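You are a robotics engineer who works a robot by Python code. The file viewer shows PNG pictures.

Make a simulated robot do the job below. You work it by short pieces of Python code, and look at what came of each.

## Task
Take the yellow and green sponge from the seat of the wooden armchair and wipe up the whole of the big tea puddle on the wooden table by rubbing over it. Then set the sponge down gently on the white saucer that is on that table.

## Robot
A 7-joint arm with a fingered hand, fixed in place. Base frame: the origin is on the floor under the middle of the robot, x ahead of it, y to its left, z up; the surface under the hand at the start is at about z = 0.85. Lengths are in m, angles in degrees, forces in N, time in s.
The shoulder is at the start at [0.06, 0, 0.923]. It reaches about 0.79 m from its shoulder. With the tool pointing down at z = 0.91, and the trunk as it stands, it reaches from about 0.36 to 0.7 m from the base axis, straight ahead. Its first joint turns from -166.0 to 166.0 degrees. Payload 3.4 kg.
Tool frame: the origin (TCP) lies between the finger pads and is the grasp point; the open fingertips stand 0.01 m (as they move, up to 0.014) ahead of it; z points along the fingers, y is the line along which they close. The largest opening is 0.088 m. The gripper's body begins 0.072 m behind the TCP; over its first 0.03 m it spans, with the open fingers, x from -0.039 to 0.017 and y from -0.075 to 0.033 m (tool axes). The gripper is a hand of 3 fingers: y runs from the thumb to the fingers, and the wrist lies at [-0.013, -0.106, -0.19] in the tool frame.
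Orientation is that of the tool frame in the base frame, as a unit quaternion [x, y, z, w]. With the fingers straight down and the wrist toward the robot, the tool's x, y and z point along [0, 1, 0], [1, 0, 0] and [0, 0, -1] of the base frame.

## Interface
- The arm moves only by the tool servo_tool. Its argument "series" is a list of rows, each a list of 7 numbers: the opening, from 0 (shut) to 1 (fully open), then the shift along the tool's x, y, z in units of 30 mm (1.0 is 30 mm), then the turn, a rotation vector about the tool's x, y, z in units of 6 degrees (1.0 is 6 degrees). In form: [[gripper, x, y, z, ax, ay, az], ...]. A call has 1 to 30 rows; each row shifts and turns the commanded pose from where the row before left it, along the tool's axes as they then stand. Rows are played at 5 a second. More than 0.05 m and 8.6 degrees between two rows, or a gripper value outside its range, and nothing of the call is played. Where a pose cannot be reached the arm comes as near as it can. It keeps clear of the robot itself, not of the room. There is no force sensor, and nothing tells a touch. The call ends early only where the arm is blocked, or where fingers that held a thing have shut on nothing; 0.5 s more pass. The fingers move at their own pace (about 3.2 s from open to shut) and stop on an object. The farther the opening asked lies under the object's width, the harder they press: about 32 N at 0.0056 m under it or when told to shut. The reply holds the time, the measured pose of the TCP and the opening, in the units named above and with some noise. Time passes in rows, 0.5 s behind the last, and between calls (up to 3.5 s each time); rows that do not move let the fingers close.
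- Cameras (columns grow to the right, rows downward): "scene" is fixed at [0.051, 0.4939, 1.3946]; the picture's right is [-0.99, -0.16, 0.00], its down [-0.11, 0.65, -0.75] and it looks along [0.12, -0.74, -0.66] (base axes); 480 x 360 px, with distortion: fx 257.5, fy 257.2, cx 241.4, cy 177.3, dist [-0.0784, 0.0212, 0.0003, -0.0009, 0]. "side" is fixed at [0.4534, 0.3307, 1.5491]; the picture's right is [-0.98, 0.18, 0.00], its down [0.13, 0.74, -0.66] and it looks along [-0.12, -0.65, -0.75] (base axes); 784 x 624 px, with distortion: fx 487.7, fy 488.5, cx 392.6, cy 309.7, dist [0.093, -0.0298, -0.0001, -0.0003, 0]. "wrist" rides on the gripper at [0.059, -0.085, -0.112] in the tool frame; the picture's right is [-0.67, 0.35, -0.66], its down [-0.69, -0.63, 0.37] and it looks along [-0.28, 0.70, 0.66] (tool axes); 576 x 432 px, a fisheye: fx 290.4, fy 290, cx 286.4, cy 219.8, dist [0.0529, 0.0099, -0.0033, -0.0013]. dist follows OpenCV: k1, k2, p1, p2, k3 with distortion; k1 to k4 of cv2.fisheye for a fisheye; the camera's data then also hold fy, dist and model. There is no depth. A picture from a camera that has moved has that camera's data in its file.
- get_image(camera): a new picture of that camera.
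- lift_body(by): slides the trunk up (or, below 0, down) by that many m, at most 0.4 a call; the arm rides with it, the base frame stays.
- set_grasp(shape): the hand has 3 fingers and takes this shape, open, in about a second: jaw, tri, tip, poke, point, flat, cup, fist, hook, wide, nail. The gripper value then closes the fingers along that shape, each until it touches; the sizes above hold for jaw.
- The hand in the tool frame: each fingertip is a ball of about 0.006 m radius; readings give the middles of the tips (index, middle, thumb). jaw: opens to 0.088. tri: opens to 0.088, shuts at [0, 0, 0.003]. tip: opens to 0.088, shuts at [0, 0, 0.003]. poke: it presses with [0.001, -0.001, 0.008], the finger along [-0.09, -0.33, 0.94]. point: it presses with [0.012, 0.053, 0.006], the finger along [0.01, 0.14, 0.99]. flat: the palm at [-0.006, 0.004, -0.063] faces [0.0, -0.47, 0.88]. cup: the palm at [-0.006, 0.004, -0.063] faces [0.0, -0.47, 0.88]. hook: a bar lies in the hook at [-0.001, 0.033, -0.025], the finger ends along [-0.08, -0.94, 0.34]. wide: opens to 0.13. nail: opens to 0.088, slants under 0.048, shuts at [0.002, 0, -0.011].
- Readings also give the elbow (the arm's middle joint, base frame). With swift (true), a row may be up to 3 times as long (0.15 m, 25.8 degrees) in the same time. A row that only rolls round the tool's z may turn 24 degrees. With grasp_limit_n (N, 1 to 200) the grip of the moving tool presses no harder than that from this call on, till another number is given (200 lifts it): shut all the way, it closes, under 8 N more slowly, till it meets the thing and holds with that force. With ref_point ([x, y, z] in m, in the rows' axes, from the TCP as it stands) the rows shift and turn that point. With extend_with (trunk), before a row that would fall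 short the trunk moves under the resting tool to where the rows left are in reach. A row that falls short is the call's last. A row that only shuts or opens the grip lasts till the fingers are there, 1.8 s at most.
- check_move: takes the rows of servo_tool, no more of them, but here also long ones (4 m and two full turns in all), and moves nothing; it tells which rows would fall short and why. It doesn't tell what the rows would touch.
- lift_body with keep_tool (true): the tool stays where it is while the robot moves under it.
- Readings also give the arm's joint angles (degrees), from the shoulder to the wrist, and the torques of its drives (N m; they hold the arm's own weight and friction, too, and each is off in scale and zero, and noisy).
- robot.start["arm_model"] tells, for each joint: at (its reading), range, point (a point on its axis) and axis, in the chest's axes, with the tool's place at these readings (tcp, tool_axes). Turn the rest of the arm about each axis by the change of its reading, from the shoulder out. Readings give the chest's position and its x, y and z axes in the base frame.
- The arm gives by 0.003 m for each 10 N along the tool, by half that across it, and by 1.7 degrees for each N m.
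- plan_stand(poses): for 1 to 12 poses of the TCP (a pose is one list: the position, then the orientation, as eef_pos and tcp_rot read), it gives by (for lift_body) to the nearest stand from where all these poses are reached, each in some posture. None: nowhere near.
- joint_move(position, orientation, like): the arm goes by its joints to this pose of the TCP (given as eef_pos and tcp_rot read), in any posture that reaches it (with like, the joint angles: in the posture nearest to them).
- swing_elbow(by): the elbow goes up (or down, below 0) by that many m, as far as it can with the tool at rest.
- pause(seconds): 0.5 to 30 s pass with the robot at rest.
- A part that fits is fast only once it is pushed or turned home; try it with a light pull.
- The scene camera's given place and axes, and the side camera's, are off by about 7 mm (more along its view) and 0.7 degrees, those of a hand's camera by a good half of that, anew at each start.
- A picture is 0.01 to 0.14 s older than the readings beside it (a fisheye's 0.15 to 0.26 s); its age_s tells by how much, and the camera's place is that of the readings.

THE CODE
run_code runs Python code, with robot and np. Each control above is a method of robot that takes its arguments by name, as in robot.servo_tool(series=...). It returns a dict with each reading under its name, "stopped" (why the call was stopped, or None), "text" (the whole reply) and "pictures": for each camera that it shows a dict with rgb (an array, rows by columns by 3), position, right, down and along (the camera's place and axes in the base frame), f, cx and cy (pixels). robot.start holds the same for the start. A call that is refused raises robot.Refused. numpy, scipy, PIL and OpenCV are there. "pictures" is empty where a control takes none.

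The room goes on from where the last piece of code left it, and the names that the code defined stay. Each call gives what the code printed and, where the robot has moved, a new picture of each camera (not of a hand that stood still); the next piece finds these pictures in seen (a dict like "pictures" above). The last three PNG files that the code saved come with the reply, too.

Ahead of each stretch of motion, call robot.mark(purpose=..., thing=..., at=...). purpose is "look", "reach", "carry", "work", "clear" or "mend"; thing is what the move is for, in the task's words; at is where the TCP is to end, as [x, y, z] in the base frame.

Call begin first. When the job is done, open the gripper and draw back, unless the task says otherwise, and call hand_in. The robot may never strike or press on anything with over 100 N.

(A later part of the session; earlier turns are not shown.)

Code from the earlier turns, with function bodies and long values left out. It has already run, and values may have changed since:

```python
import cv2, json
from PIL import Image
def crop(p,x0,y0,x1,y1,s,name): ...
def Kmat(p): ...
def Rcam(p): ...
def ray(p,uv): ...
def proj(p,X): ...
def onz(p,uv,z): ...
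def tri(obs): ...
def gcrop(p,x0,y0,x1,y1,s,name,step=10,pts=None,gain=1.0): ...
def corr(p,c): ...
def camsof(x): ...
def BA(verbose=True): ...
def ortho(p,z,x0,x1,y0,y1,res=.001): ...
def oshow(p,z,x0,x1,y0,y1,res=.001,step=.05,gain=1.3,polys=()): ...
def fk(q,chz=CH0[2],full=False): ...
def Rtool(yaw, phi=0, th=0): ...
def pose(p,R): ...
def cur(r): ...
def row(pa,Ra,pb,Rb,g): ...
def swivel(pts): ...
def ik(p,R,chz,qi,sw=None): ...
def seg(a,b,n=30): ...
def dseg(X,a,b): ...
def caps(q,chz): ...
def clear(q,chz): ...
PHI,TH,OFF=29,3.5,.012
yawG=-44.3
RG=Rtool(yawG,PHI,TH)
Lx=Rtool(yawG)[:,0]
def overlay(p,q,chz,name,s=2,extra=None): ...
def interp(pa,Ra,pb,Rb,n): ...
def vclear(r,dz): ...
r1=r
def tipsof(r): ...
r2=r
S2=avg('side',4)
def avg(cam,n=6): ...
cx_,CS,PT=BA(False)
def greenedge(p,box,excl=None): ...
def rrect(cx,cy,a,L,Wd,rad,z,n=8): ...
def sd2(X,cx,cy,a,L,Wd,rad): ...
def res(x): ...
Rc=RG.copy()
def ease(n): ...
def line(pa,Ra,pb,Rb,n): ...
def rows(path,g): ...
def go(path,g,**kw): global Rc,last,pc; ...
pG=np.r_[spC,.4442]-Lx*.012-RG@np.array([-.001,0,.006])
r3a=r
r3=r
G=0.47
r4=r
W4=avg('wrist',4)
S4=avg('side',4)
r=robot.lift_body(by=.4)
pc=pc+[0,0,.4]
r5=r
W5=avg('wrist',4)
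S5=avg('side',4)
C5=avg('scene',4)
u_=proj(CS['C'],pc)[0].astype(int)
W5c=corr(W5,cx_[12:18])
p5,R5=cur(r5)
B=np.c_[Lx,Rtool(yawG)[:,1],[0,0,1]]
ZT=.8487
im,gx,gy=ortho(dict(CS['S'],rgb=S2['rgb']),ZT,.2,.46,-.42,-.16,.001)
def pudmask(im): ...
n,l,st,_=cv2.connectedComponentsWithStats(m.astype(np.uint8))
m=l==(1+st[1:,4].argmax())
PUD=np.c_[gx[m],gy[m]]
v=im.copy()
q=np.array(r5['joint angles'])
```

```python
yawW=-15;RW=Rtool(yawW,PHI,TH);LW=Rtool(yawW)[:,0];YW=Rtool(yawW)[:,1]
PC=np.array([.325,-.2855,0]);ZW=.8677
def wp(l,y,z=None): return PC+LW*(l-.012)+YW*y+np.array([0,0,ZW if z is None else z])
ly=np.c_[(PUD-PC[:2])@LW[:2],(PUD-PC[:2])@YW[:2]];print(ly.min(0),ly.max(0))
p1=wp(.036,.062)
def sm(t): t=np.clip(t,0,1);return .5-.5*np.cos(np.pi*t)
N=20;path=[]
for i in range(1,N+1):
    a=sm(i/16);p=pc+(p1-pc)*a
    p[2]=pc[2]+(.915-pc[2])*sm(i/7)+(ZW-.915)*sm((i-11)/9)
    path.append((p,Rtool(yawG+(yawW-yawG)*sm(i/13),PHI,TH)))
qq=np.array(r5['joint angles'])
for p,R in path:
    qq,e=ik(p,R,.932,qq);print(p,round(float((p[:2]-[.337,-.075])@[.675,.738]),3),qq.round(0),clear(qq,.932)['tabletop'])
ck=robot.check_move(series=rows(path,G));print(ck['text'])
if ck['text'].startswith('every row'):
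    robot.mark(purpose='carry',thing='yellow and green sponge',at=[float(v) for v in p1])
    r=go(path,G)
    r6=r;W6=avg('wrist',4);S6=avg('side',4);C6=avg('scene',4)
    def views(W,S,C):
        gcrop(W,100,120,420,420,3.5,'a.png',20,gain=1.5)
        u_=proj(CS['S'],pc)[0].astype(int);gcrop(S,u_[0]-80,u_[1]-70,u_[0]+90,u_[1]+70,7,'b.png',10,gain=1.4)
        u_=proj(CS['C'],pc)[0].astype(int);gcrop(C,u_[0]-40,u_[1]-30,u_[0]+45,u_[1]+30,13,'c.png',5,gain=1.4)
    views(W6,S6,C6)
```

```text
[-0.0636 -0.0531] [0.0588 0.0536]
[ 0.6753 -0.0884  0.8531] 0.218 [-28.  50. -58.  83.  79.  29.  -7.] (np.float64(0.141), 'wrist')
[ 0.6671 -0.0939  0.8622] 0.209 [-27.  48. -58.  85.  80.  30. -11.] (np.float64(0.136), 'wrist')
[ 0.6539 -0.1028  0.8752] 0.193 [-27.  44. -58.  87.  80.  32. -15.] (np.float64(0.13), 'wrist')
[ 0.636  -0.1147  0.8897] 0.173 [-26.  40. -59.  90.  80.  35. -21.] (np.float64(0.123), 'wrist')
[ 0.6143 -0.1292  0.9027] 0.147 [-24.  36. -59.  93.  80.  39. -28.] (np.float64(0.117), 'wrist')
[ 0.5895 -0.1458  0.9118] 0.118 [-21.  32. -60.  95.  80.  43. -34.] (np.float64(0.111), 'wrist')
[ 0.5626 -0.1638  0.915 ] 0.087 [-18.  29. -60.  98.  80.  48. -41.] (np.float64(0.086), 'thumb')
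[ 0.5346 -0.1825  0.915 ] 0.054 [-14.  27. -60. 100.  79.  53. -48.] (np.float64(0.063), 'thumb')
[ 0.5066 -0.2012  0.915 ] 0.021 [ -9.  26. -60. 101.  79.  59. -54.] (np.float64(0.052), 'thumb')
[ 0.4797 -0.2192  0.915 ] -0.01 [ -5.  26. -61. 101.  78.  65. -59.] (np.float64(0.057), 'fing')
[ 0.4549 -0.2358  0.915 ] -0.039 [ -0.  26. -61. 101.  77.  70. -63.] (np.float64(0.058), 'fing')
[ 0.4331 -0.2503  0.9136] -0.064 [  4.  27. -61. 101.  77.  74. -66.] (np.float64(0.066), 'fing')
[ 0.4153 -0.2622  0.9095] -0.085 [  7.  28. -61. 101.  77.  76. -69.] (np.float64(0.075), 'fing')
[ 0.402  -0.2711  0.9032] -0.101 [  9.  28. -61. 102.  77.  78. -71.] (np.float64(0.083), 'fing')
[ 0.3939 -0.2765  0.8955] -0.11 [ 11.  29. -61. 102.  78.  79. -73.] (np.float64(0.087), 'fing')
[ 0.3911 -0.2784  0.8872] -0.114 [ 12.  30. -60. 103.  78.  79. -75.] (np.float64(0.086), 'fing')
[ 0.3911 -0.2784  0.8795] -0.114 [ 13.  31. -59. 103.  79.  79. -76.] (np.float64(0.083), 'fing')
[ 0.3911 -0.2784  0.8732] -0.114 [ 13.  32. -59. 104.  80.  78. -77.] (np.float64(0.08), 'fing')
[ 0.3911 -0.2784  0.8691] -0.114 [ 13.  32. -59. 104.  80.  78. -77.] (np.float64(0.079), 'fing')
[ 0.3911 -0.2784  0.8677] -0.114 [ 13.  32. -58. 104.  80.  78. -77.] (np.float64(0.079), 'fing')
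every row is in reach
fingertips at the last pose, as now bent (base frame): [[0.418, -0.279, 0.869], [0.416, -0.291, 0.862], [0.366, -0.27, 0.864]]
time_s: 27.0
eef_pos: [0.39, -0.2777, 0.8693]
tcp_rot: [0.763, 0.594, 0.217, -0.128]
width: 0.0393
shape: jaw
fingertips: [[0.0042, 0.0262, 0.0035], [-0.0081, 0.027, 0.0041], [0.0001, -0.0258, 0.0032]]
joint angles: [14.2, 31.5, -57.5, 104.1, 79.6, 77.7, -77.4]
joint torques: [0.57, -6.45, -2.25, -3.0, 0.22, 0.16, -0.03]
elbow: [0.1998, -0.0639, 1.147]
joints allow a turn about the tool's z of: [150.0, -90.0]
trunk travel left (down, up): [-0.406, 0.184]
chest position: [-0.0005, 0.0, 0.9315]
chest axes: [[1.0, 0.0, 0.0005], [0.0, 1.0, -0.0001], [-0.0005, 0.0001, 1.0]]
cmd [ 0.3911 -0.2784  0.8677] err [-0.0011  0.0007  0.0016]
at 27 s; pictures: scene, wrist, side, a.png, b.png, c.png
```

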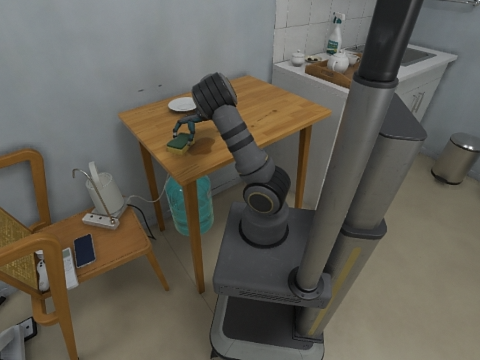

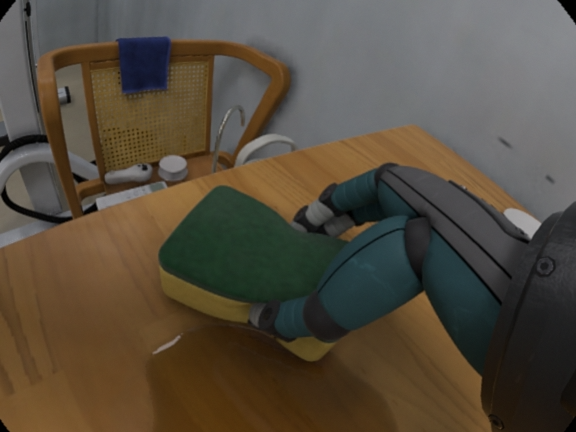

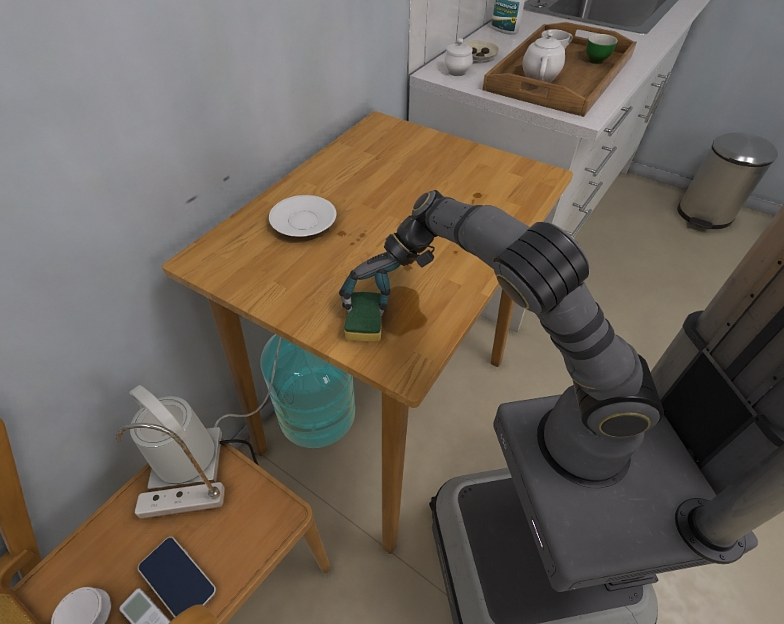

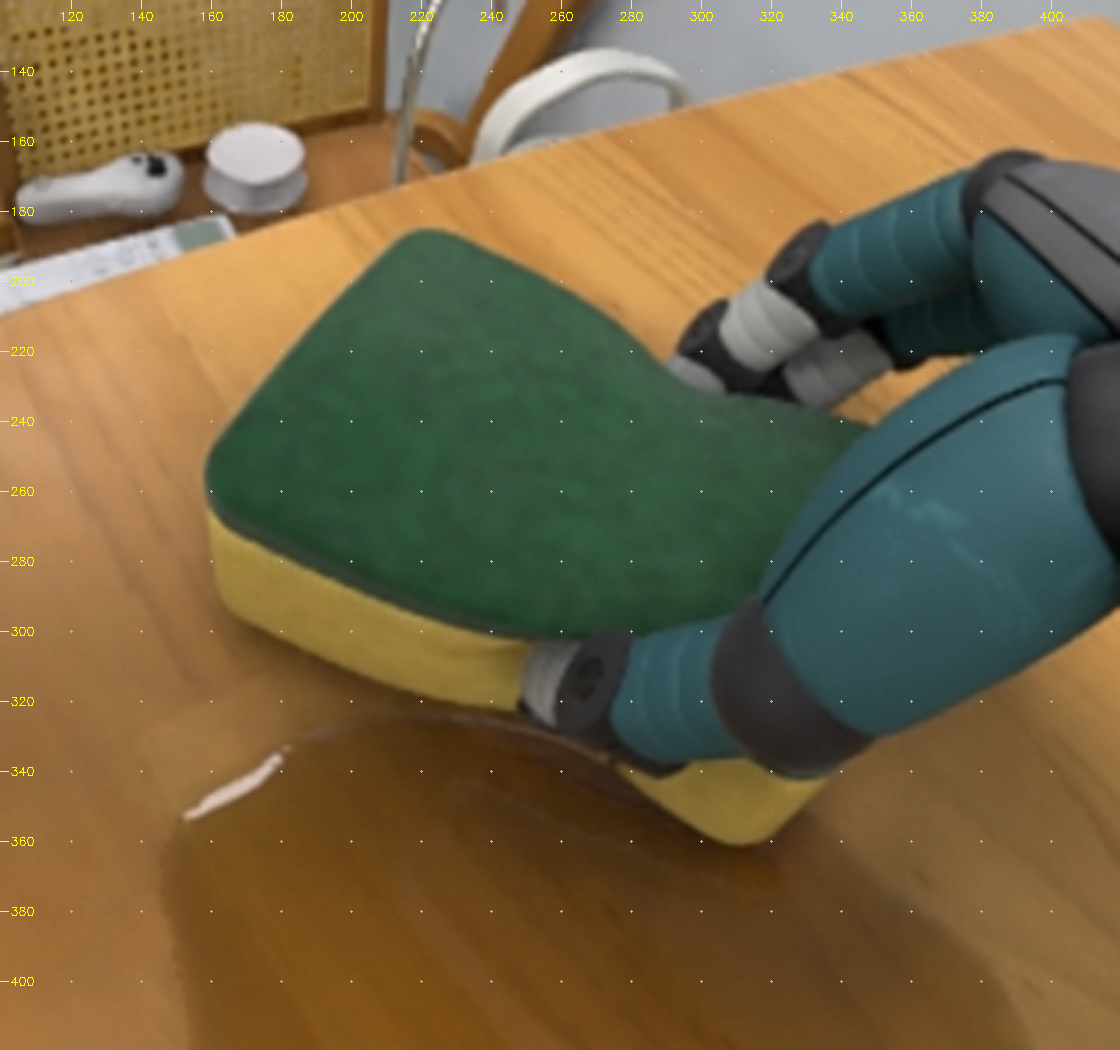

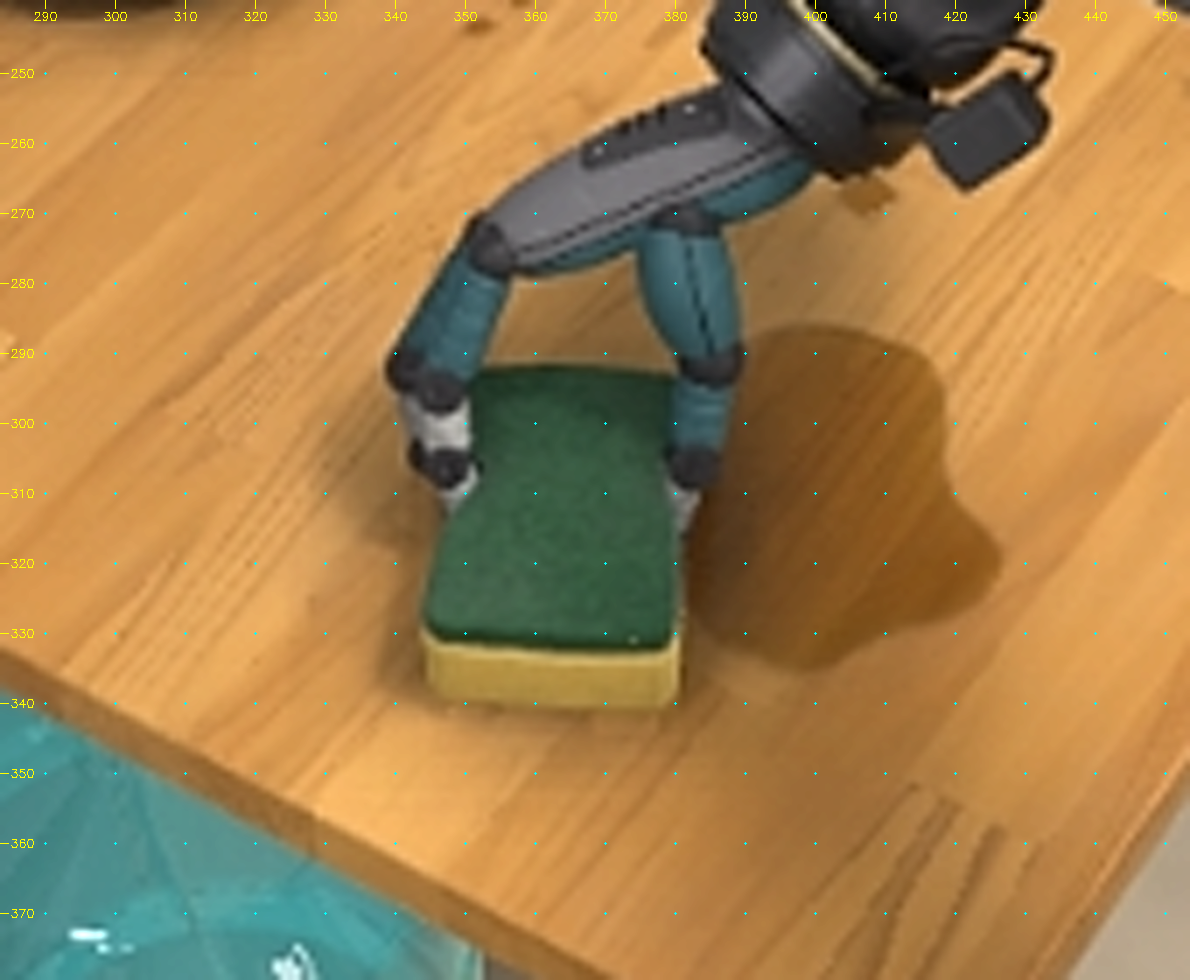

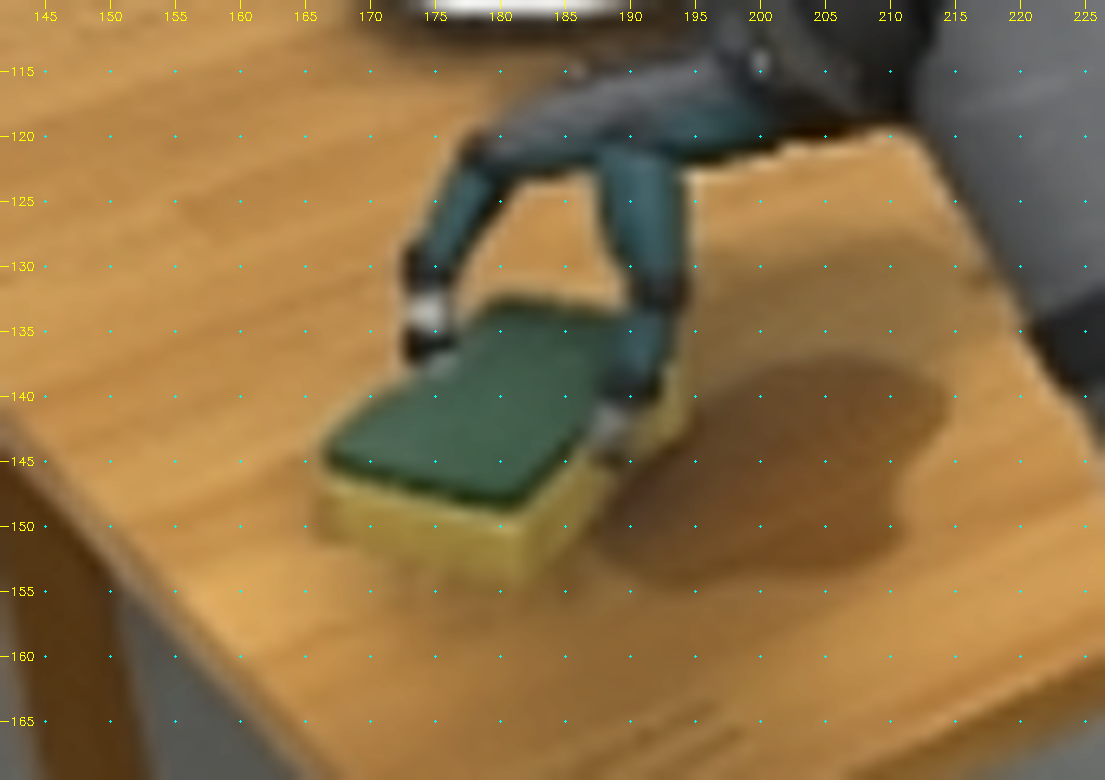

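```python
W6c=corr(W6,cx_[12:18]);Sc=dict(CS['S'],rgb=S6['rgb'])
box=(.24,.52,-.36,-.10)
def hp(im):
    g=np.log(im.astype(np.float32).mean(2)+5);return cv2.GaussianBlur(g,(0,0),1.3)-cv2.GaussianBlur(g,(0,0),5)
A,gx,gy=ortho(Sc,ZT,*box);X=np.c_[gx.ravel(),gy.ravel()]
mk=(((X-[.337,-.075])@[.675,.738]<-.02)&((X@[.744,-.669])>.325)&((X-PC[:2])@YW[:2]<.005)&(X[:,1]>-.29)).reshape(gx.shape)
mk|=(((X-[.337,-.075])@[.675,.738]<-.015)&((X-PC[:2])@LW[:2]>.12)&((X@[.744,-.669])>.325)).reshape(gx.shape)
uv=proj(W6c,np.c_[X,np.full(len(X),ZT)]);mk&=((uv[:,0]>25)&(uv[:,1]<405)).reshape(gx.shape)
a=hp(A)
for z in np.arange(.840,.858,.002):
    b=hp(ortho(W6c,z,*box)[0]);best=(-1,)
    for dx in np.arange(-8,8.1,.5):
        for dy in np.arange(-10,10.1,.5):
            bs=cv2.warpAffine(b,np.array([[1,0,dx],[0,1,dy]]),b.shape[::-1]);best=max(best,(np.corrcoef(a[mk],bs[mk])[0,1],dx,dy))
    print(round(z,3),np.round(best,3))
Image.fromarray(np.hstack([oshow(Sc,ZT,*box,res=.0004),oshow(W6c,ZT,*box,res=.0004)])).save('a.png')
# rough gravity model: point masses
def Jz(rr,X,upto):
    p,R,pts,ax=fk(np.array(rr['joint angles']),full=True);X=X(p,R,pts)
    return np.array([np.cross(ax[i],X-pts[i])[2] if i<upto else 0 for i in range(7)])
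def Yg(rr): return np.array([Jz(rr,lambda p,R,s:s[3],3),Jz(rr,lambda p,R,s:s[5],4),Jz(rr,lambda p,R,s:s[6],6)]).T
free=[robot.start,r1,r2,r3a,r5]
w=np.linalg.lstsq(np.vstack([Yg(x) for x in free]),np.concatenate([x['joint torques'] for x in free]),rcond=None)[0]
def fz(rr):
    e=np.array(rr['joint torques'])-Yg(rr)@w;j=Jz(rr,lambda p,R,s:p,7);s=np.array([.4,.4,.3,.3,.1,.1,.1])
    return -((e/s)@(j/s))/((j/s)@(j/s)),e
for x in free+[r3,r4,r6]: print(fz(x))
d=np.abs(W6['rgb'].astype(int)-W5['rgb'].astype(int)).astype(np.uint8)
```

```text
0.84 [0.706 0.5   1.5  ]
0.842 [0.745 0.5   1.   ]
0.844 [0.771 0.5   0.5  ]
0.846 [0.78 1.   0.  ]
0.848 [ 0.775  1.    -0.5  ]
0.85 [ 0.745  1.5   -1.5  ]
0.852 [ 0.69  1.5  -2.  ]
0.854 [ 0.608  2.    -3.   ]
0.856 [ 0.504  2.5   -4.   ]
0.858 [ 0.399  3.    -5.   ]
(np.float64(0.34653855785435733), array([ 0.2353,  0.163 , -0.1993,  0.0062, -0.062 ,  0.0097,  0.04  ]))
(np.float64(0.1629210987861357), array([-0.1997,  0.1351,  0.1974,  0.2439,  0.0542, -0.0524, -0.01  ]))
(np.float64(-0.06615113614303496), array([-0.0397, -0.2778, -0.0843, -0.0915, -0.0968,  0.0369,  0.06  ]))
(np.float64(0.161911572086526), array([ 0.5901,  0.4829,  0.1278, -0.1157,  0.059 , -0.0282, -0.03  ]))
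(np.float64(-0.23804362868962922), array([ 0.0202, -0.3631, -0.3792, -0.1344, -0.1059,  0.0991,  0.06  ]))
(np.float64(1.9579691751781676), array([ 0.2002,  0.7491,  0.1566,  0.7168, -0.2512,  0.3024,  0.01  ]))
(np.float64(0.03815634277820544), array([ 0.1902, -0.0049, -0.2077,  0.1088, -0.0312,  0.0317,  0.04  ]))
(np.float64(2.3560386275846814), array([ 0.5651,  1.1196,  0.0821,  0.6848, -0.3107, -0.1233, -0.03  ]))
at 27 s; pictures: a.png
```

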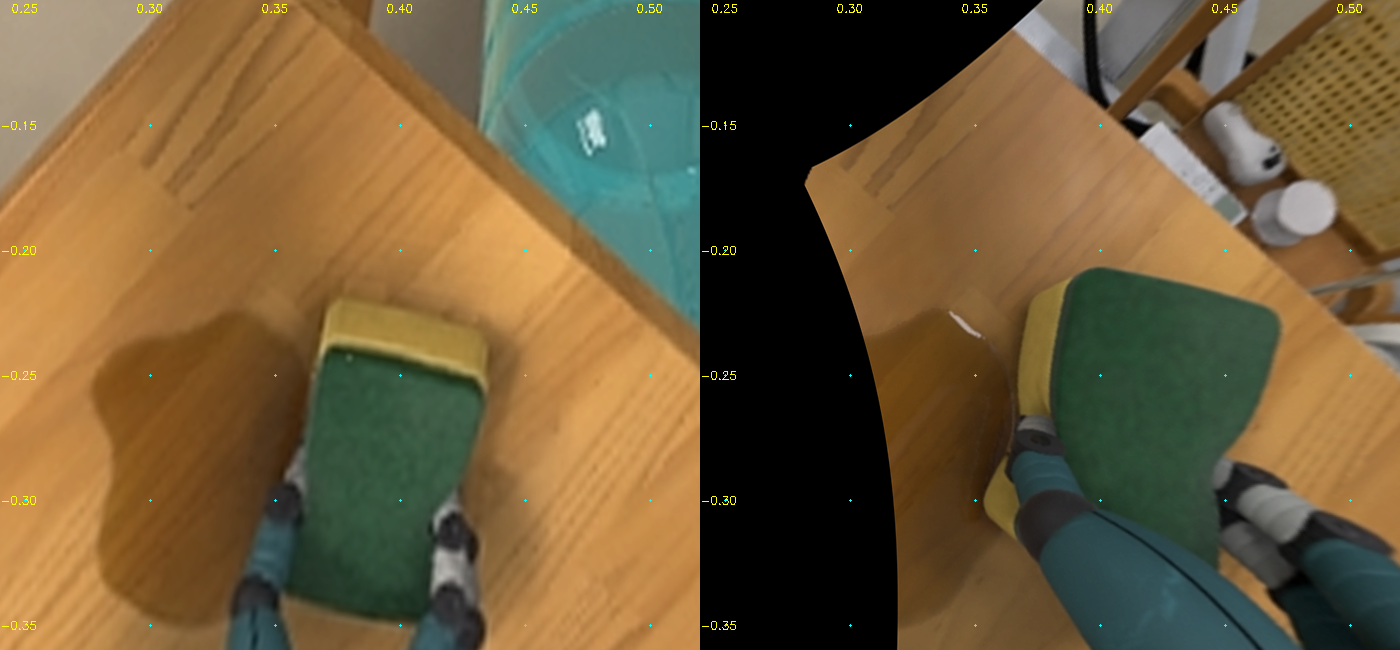

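```python
from scipy.ndimage import gaussian_filter1d
ZW=.8662
def stroke(wps,v=.075):
    P_=np.array([pc]+[wp(*w) for w in wps]);d=np.r_[0,np.cumsum(np.linalg.norm(np.diff(P_,axis=0),axis=1))]
    n=int(np.ceil(d[-1]/v/.2))+1;t=np.linspace(0,1,n*20+1);pad=.5/n
    s=np.clip((t-pad)/(1-2*pad),0,1)*d[-1]
    Q=gaussian_filter1d(np.c_[[np.interp(s,d,P_[:,k]) for k in range(3)]].T,9,axis=0,mode='nearest')[20::20];Q[-1]=P_[-1]
    return [(q_,RW) for q_ in Q]
path=stroke([(.036,.052),(.036,-.055),(0,-.055),(0,.07)]);print(len(path))
robot.mark(purpose='work',thing='big tea puddle',at=[float(v) for v in path[-1][0]])
r=go(path,G);print(fz(r))
r7=r;W7=avg('wrist',4);S7=avg('side',4);C7=avg('scene',4);views(W7,S7,C7)
```

```text
20
time_s: 31.5
eef_pos: [0.3873, -0.3155, 0.8673]
tcp_rot: [0.763, 0.595, 0.217, -0.129]
width: 0.0391
shape: jaw
fingertips: [[0.0042, 0.0262, 0.0035], [-0.0081, 0.027, 0.0041], [0.0014, -0.0265, 0.0036]]
joint angles: [21.9, 38.4, -55.6, 95.1, 81.9, 82.8, -76.6]
joint torques: [-0.25, -7.94, -2.42, -3.69, 0.59, -0.05, 0.04]
elbow: [0.214, -0.0912, 1.1239]
joints allow a turn about the tool's z of: [140.0, -70.0]
trunk travel left (down, up): [-0.406, 0.184]
chest position: [-0.0006, -0.0001, 0.9318]
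chest axes: [[1.0, 0.0, 0.0006], [0.0, 1.0, -0.0001], [-0.0006, 0.0001, 1.0]]
cmd [ 0.3895 -0.3152  0.8662] err [-0.0022 -0.0003  0.0011]
(np.float64(0.9868826064214147), array([-0.2558,  0.7895,  0.2659, -0.1101,  0.0485, -0.3265,  0.04  ]))
at 32 s; pictures: scene, wrist, side, a.png, b.png, c.png
```

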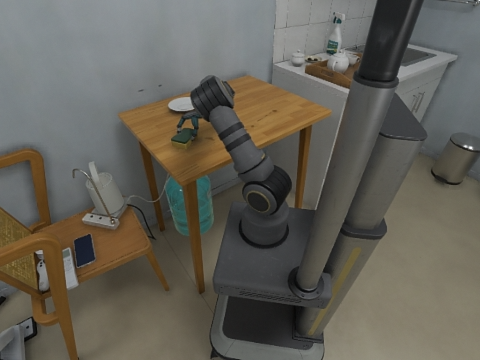

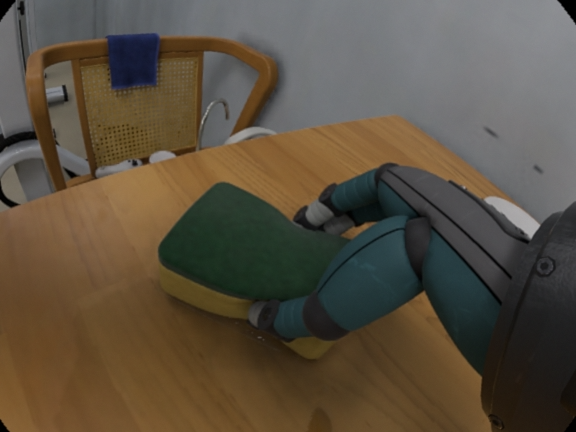

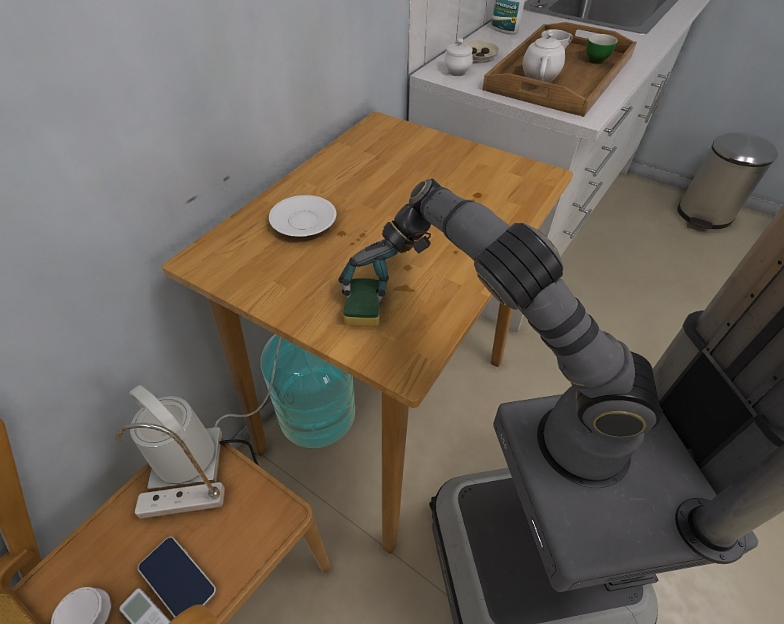

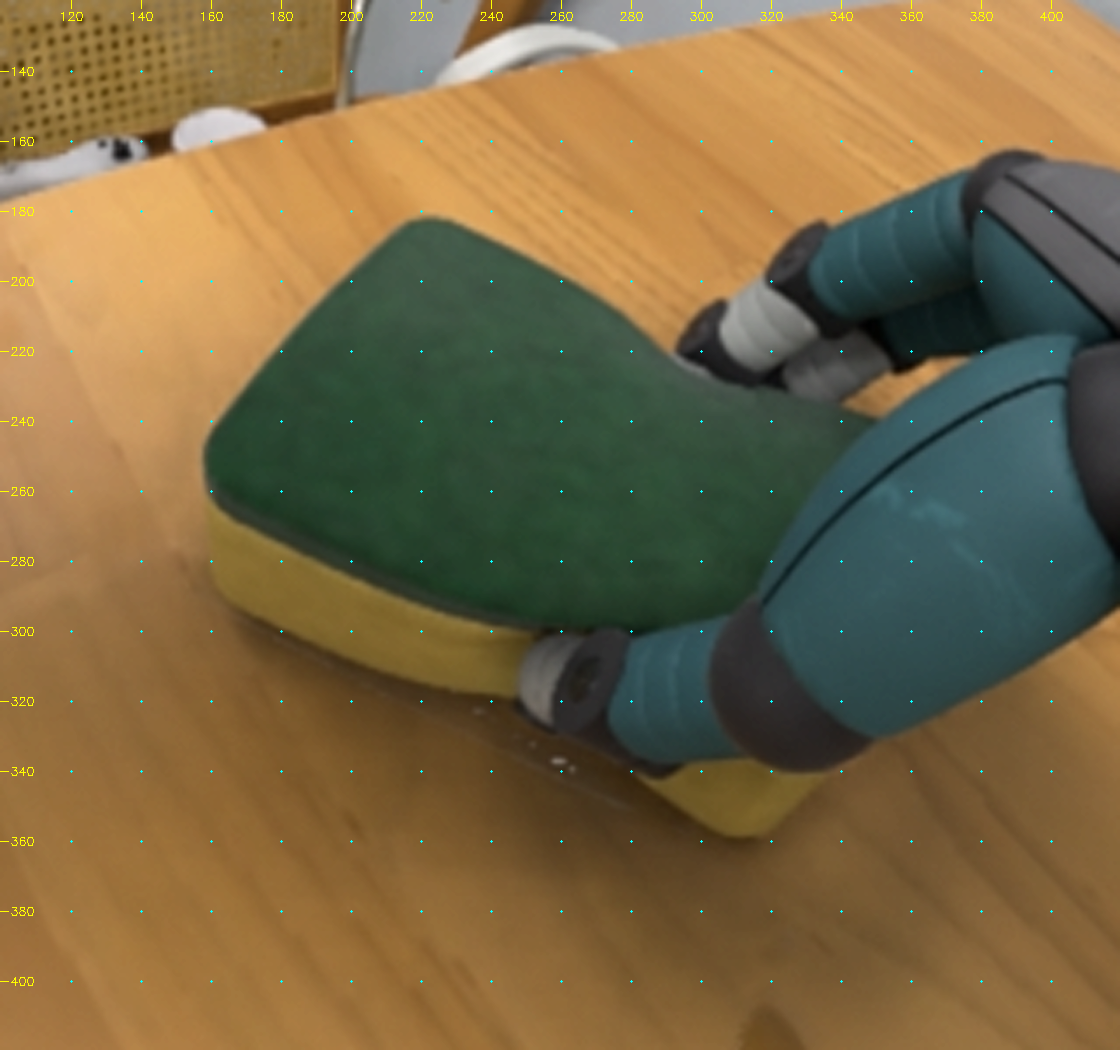

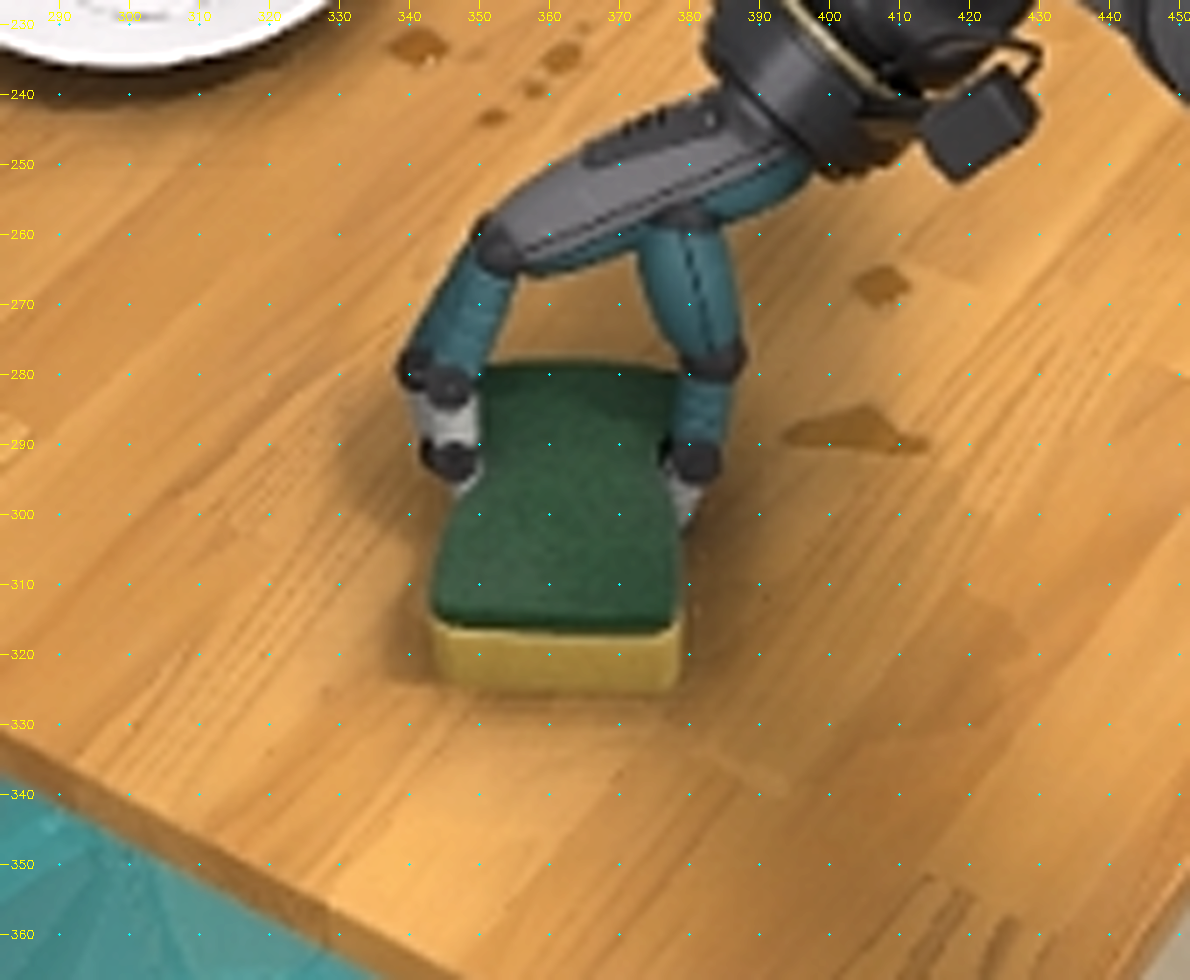

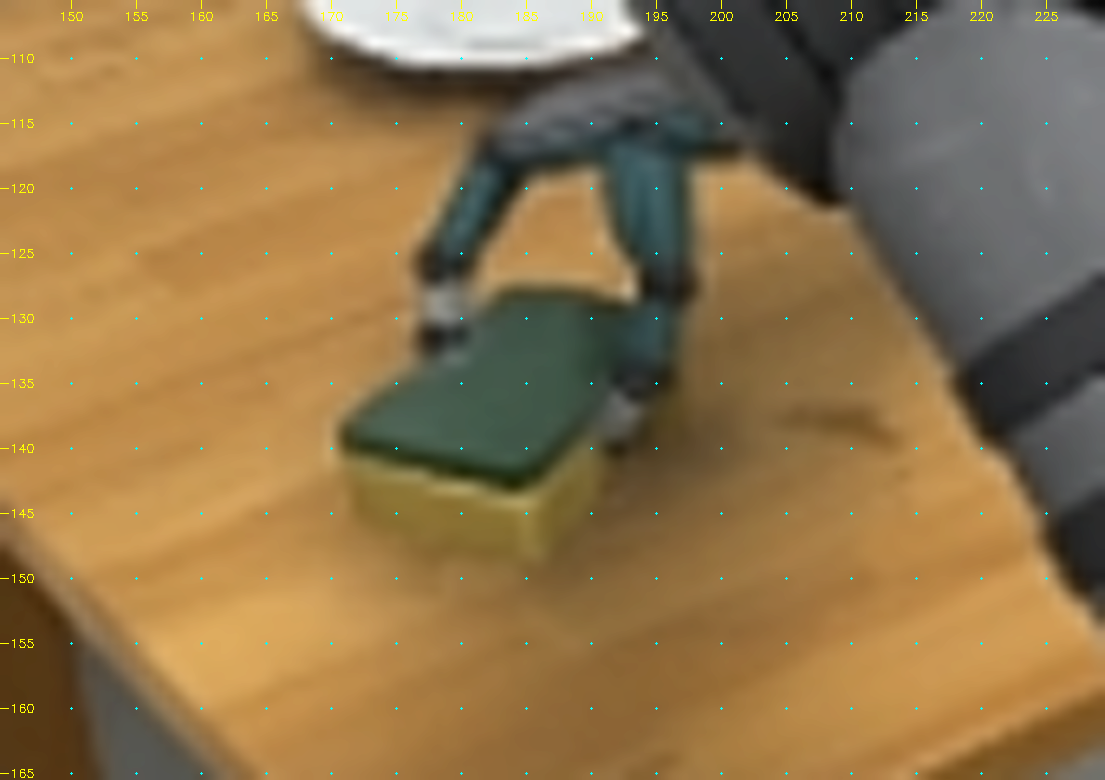

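```python
for uv in [(393,289),(405,284),(414,290)]:
    d=onz(CS['S'],uv,ZT)-PC;print(d@LW,d@YW)
ZW=.8657
path=stroke([(-.042,.05),(-.042,-.045),(-.085,-.04),(-.085,.06)]);print(len(path))
robot.mark(purpose='work',thing='big tea puddle',at=[float(v) for v in path[-1][0]])
r=go(path,G);print(fz(r))
r8=r;W8=avg('wrist',6);S8=avg('side',8);C8=avg('scene',6)
gcrop(W8,0,120,420,432,3,'a.png',20,gain=1.5)
box=(.2,.48,-.45,-.15)
o1=oshow(dict(CS['S'],rgb=S8['rgb']),ZT,*box,res=.0004);o0=oshow(dict(CS['S'],rgb=S2['rgb']),ZT,*box,res=.0004)
Image.fromarray(np.hstack([o0,o1])).save('b.png')
gcrop(C8,160,105,245,165,13,'c.png',5,gain=1.4)
```

```text
-0.0563221837559261 0.01546258667325113
-0.07260010638934827 -0.007625177724829615
-0.05732293191261896 -0.026739759108902295
20
time_s: 36.0
eef_pos: [0.3569, -0.3936, 0.867]
tcp_rot: [0.763, 0.595, 0.217, -0.129]
width: 0.0391
shape: jaw
fingertips: [[0.0042, 0.0262, 0.0035], [-0.0081, 0.027, 0.0041], [0.0014, -0.0265, 0.0036]]
joint angles: [40.4, 49.9, -50.8, 73.8, 84.0, 91.5, -73.6]
joint torques: [-0.33, -9.41, -2.27, -3.53, 0.59, -0.16, 0.01]
elbow: [0.2049, -0.1611, 1.0823]
joints allow a turn about the tool's z of: [130.0, -40.0]
trunk travel left (down, up): [-0.406, 0.184]
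chest position: [-0.0003, -0.0004, 0.9315]
chest axes: [[1.0, 0.0, 0.0007], [0.0, 1.0, 0.0001], [-0.0007, -0.0001, 1.0]]
cmd [ 0.3579 -0.3947  0.8657] err [-0.001   0.0011  0.0013]
(np.float64(1.6637742562859823), array([-0.3378,  1.4008,  0.5144, -0.0677,  0.03  , -0.4062,  0.01  ]))
at 36 s; pictures: scene, wrist, side, a.png, b.png, c.png
```

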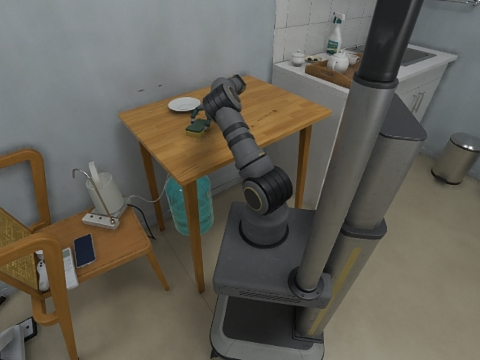

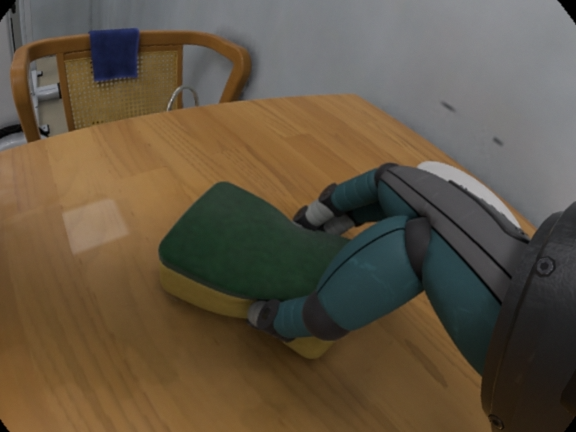

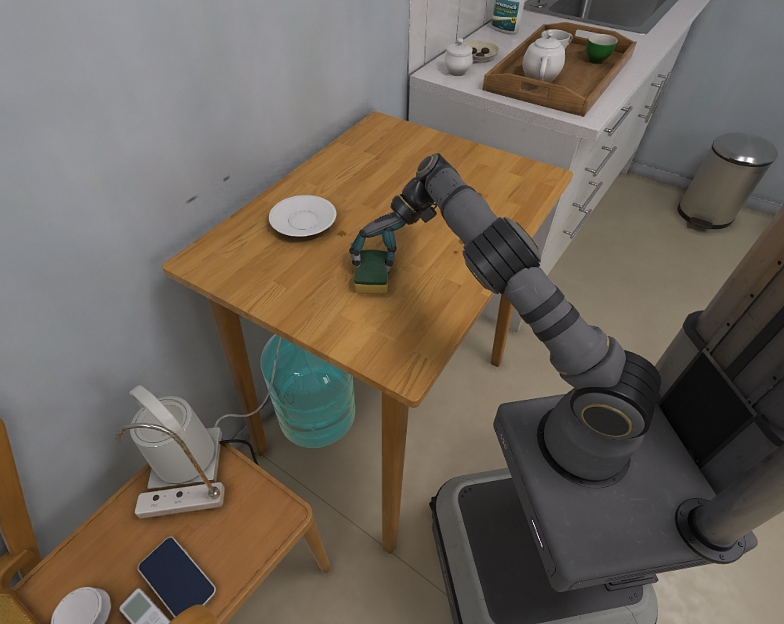

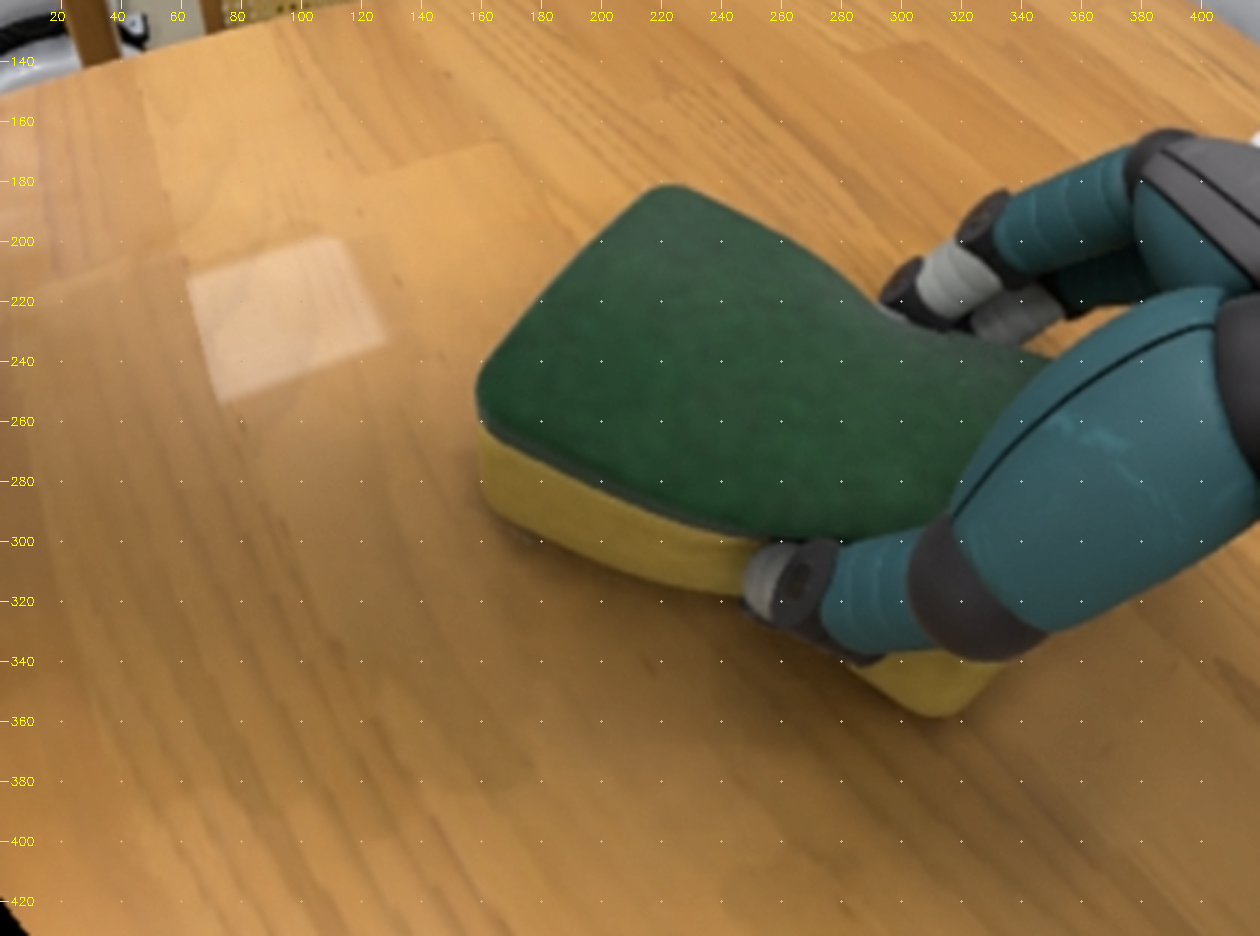

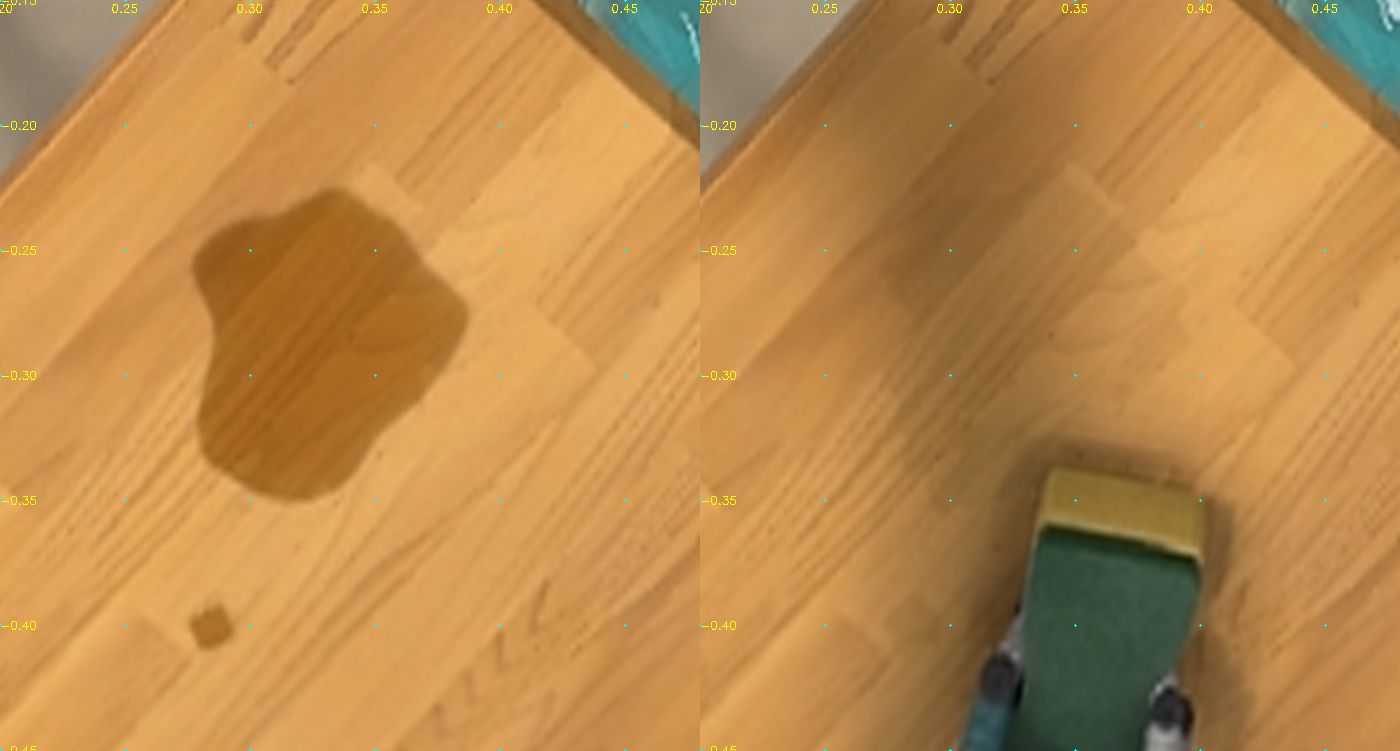

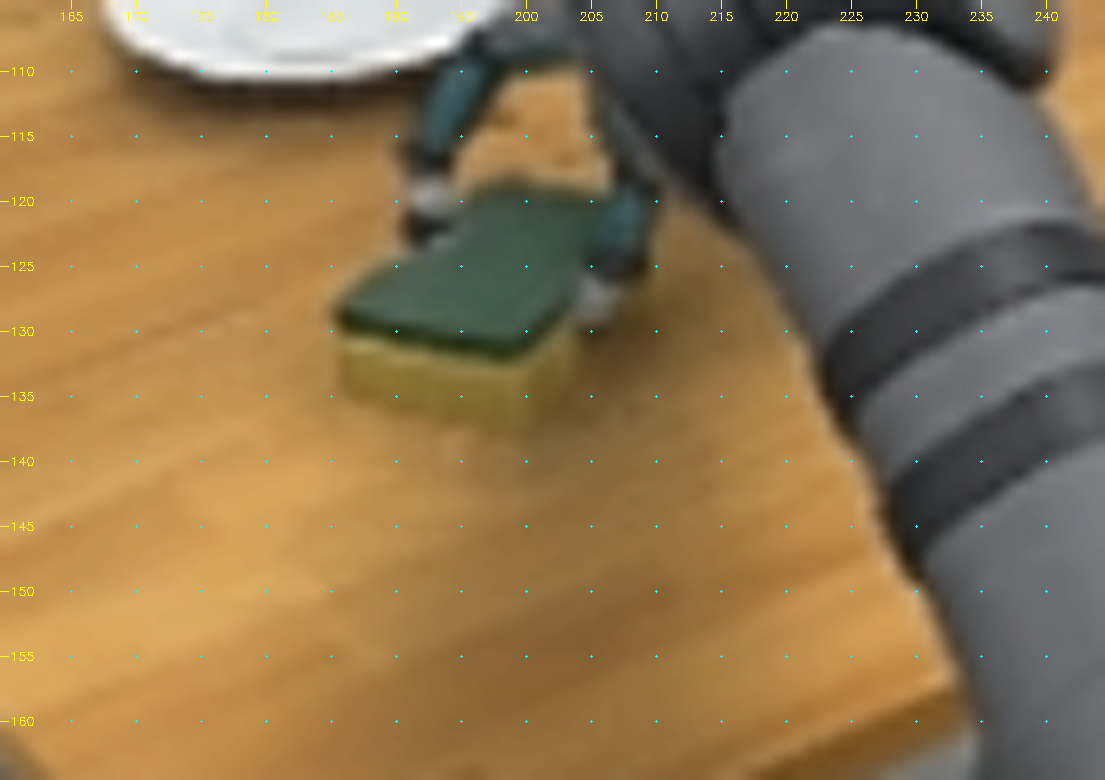

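```python
def lo(S,res=.0007): return cv2.GaussianBlur(np.log(ortho(dict(CS['S'],rgb=S['rgb']),ZT,*box,res)[0].astype(np.float32)+1),(0,0),2)
a2,a7,a8=lo(S2),lo(S7),lo(S8)
def vis(d,k): return np.clip(128+d*k,0,255).astype(np.uint8)
ch=lambda a:a[...,2]-a[...,0]
top=np.hstack([vis((a7-a2).mean(2)+.1,600),vis((a8-a2).mean(2)+.1,600),vis((a8-a7).mean(2),600)])
bot=np.hstack([vis(ch(a7)-np.median(ch(a7)),700),vis(ch(a8)-np.median(ch(a8)),700),vis(ch(a8)-ch(a2),1000)])
Image.fromarray(np.vstack([top,bot])).save('a.png')
def samp(S,x,y):
    u,v=proj(CS['S'],[x,y,ZT])[0].round().astype(int);c=S['rgb'][v-1:v+2,u-1:u+2].reshape(-1,3).mean(0);return c.round(0),round(c[2]/c[0],3)
for xy in [(.285,-.398),(.27,-.385),(.3,-.415),(.375,-.278),(.405,-.278),(.32,-.29),(.32,-.335),(.29,-.255),(.335,-.235)]: print(xy,samp(S2,*xy),samp(S7,*xy),samp(S8,*xy))
W8c=corr(W8,cx_[12:18])
Image.fromarray(oshow(W8c,.847,*box,res=.0004)).save('b.png')
gcrop(S2,260,185,345,250,13,'c.png',10,gain=1.15)
```

```text
(0.285, -0.398) (array([133.,  87.,  33.]), np.float64(0.246)) (array([101.,  67.,  29.]), np.float64(0.285)) (array([119.,  87.,  48.]), np.float64(0.403))
(0.27, -0.385) (array([176., 131.,  74.]), np.float64(0.419)) (array([160., 118.,  67.]), np.float64(0.419)) (array([144., 106.,  60.]), np.float64(0.414))
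(0.3, -0.415) (array([170., 126.,  70.]), np.float64(0.41)) (array([105.,  77.,  44.]), np.float64(0.422)) (array([98., 72., 40.]), np.float64(0.409))
(0.375, -0.278) (array([133.,  86.,  31.]), np.float64(0.236)) (array([70., 67., 36.]), np.float64(0.52)) (array([156., 113.,  64.]), np.float64(0.411))
(0.405, -0.278) (array([175., 129.,  73.]), np.float64(0.414)) (array([120.,  99.,  51.]), np.float64(0.428)) (array([172., 126.,  70.]), np.float64(0.41))
(0.32, -0.29) (array([125.,  76.,  25.]), np.float64(0.198)) (array([116.,  83.,  44.]), np.float64(0.383)) (array([112.,  80.,  43.]), np.float64(0.382))
(0.32, -0.335) (array([131.,  83.,  29.]), np.float64(0.223)) (array([106.,  79.,  46.]), np.float64(0.432)) (array([107.,  79.,  45.]), np.float64(0.419))
(0.29, -0.255) (array([115.,  69.,  20.]), np.float64(0.174)) (array([128.,  87.,  45.]), np.float64(0.354)) (array([104.,  72.,  38.]), np.float64(0.365))
(0.335, -0.235) (array([129.,  82.,  26.]), np.float64(0.2)) (array([117.,  85.,  45.]), np.float64(0.385)) (array([127.,  92.,  50.]), np.float64(0.39))
at 36 s; pictures: a.png, b.png, c.png
```

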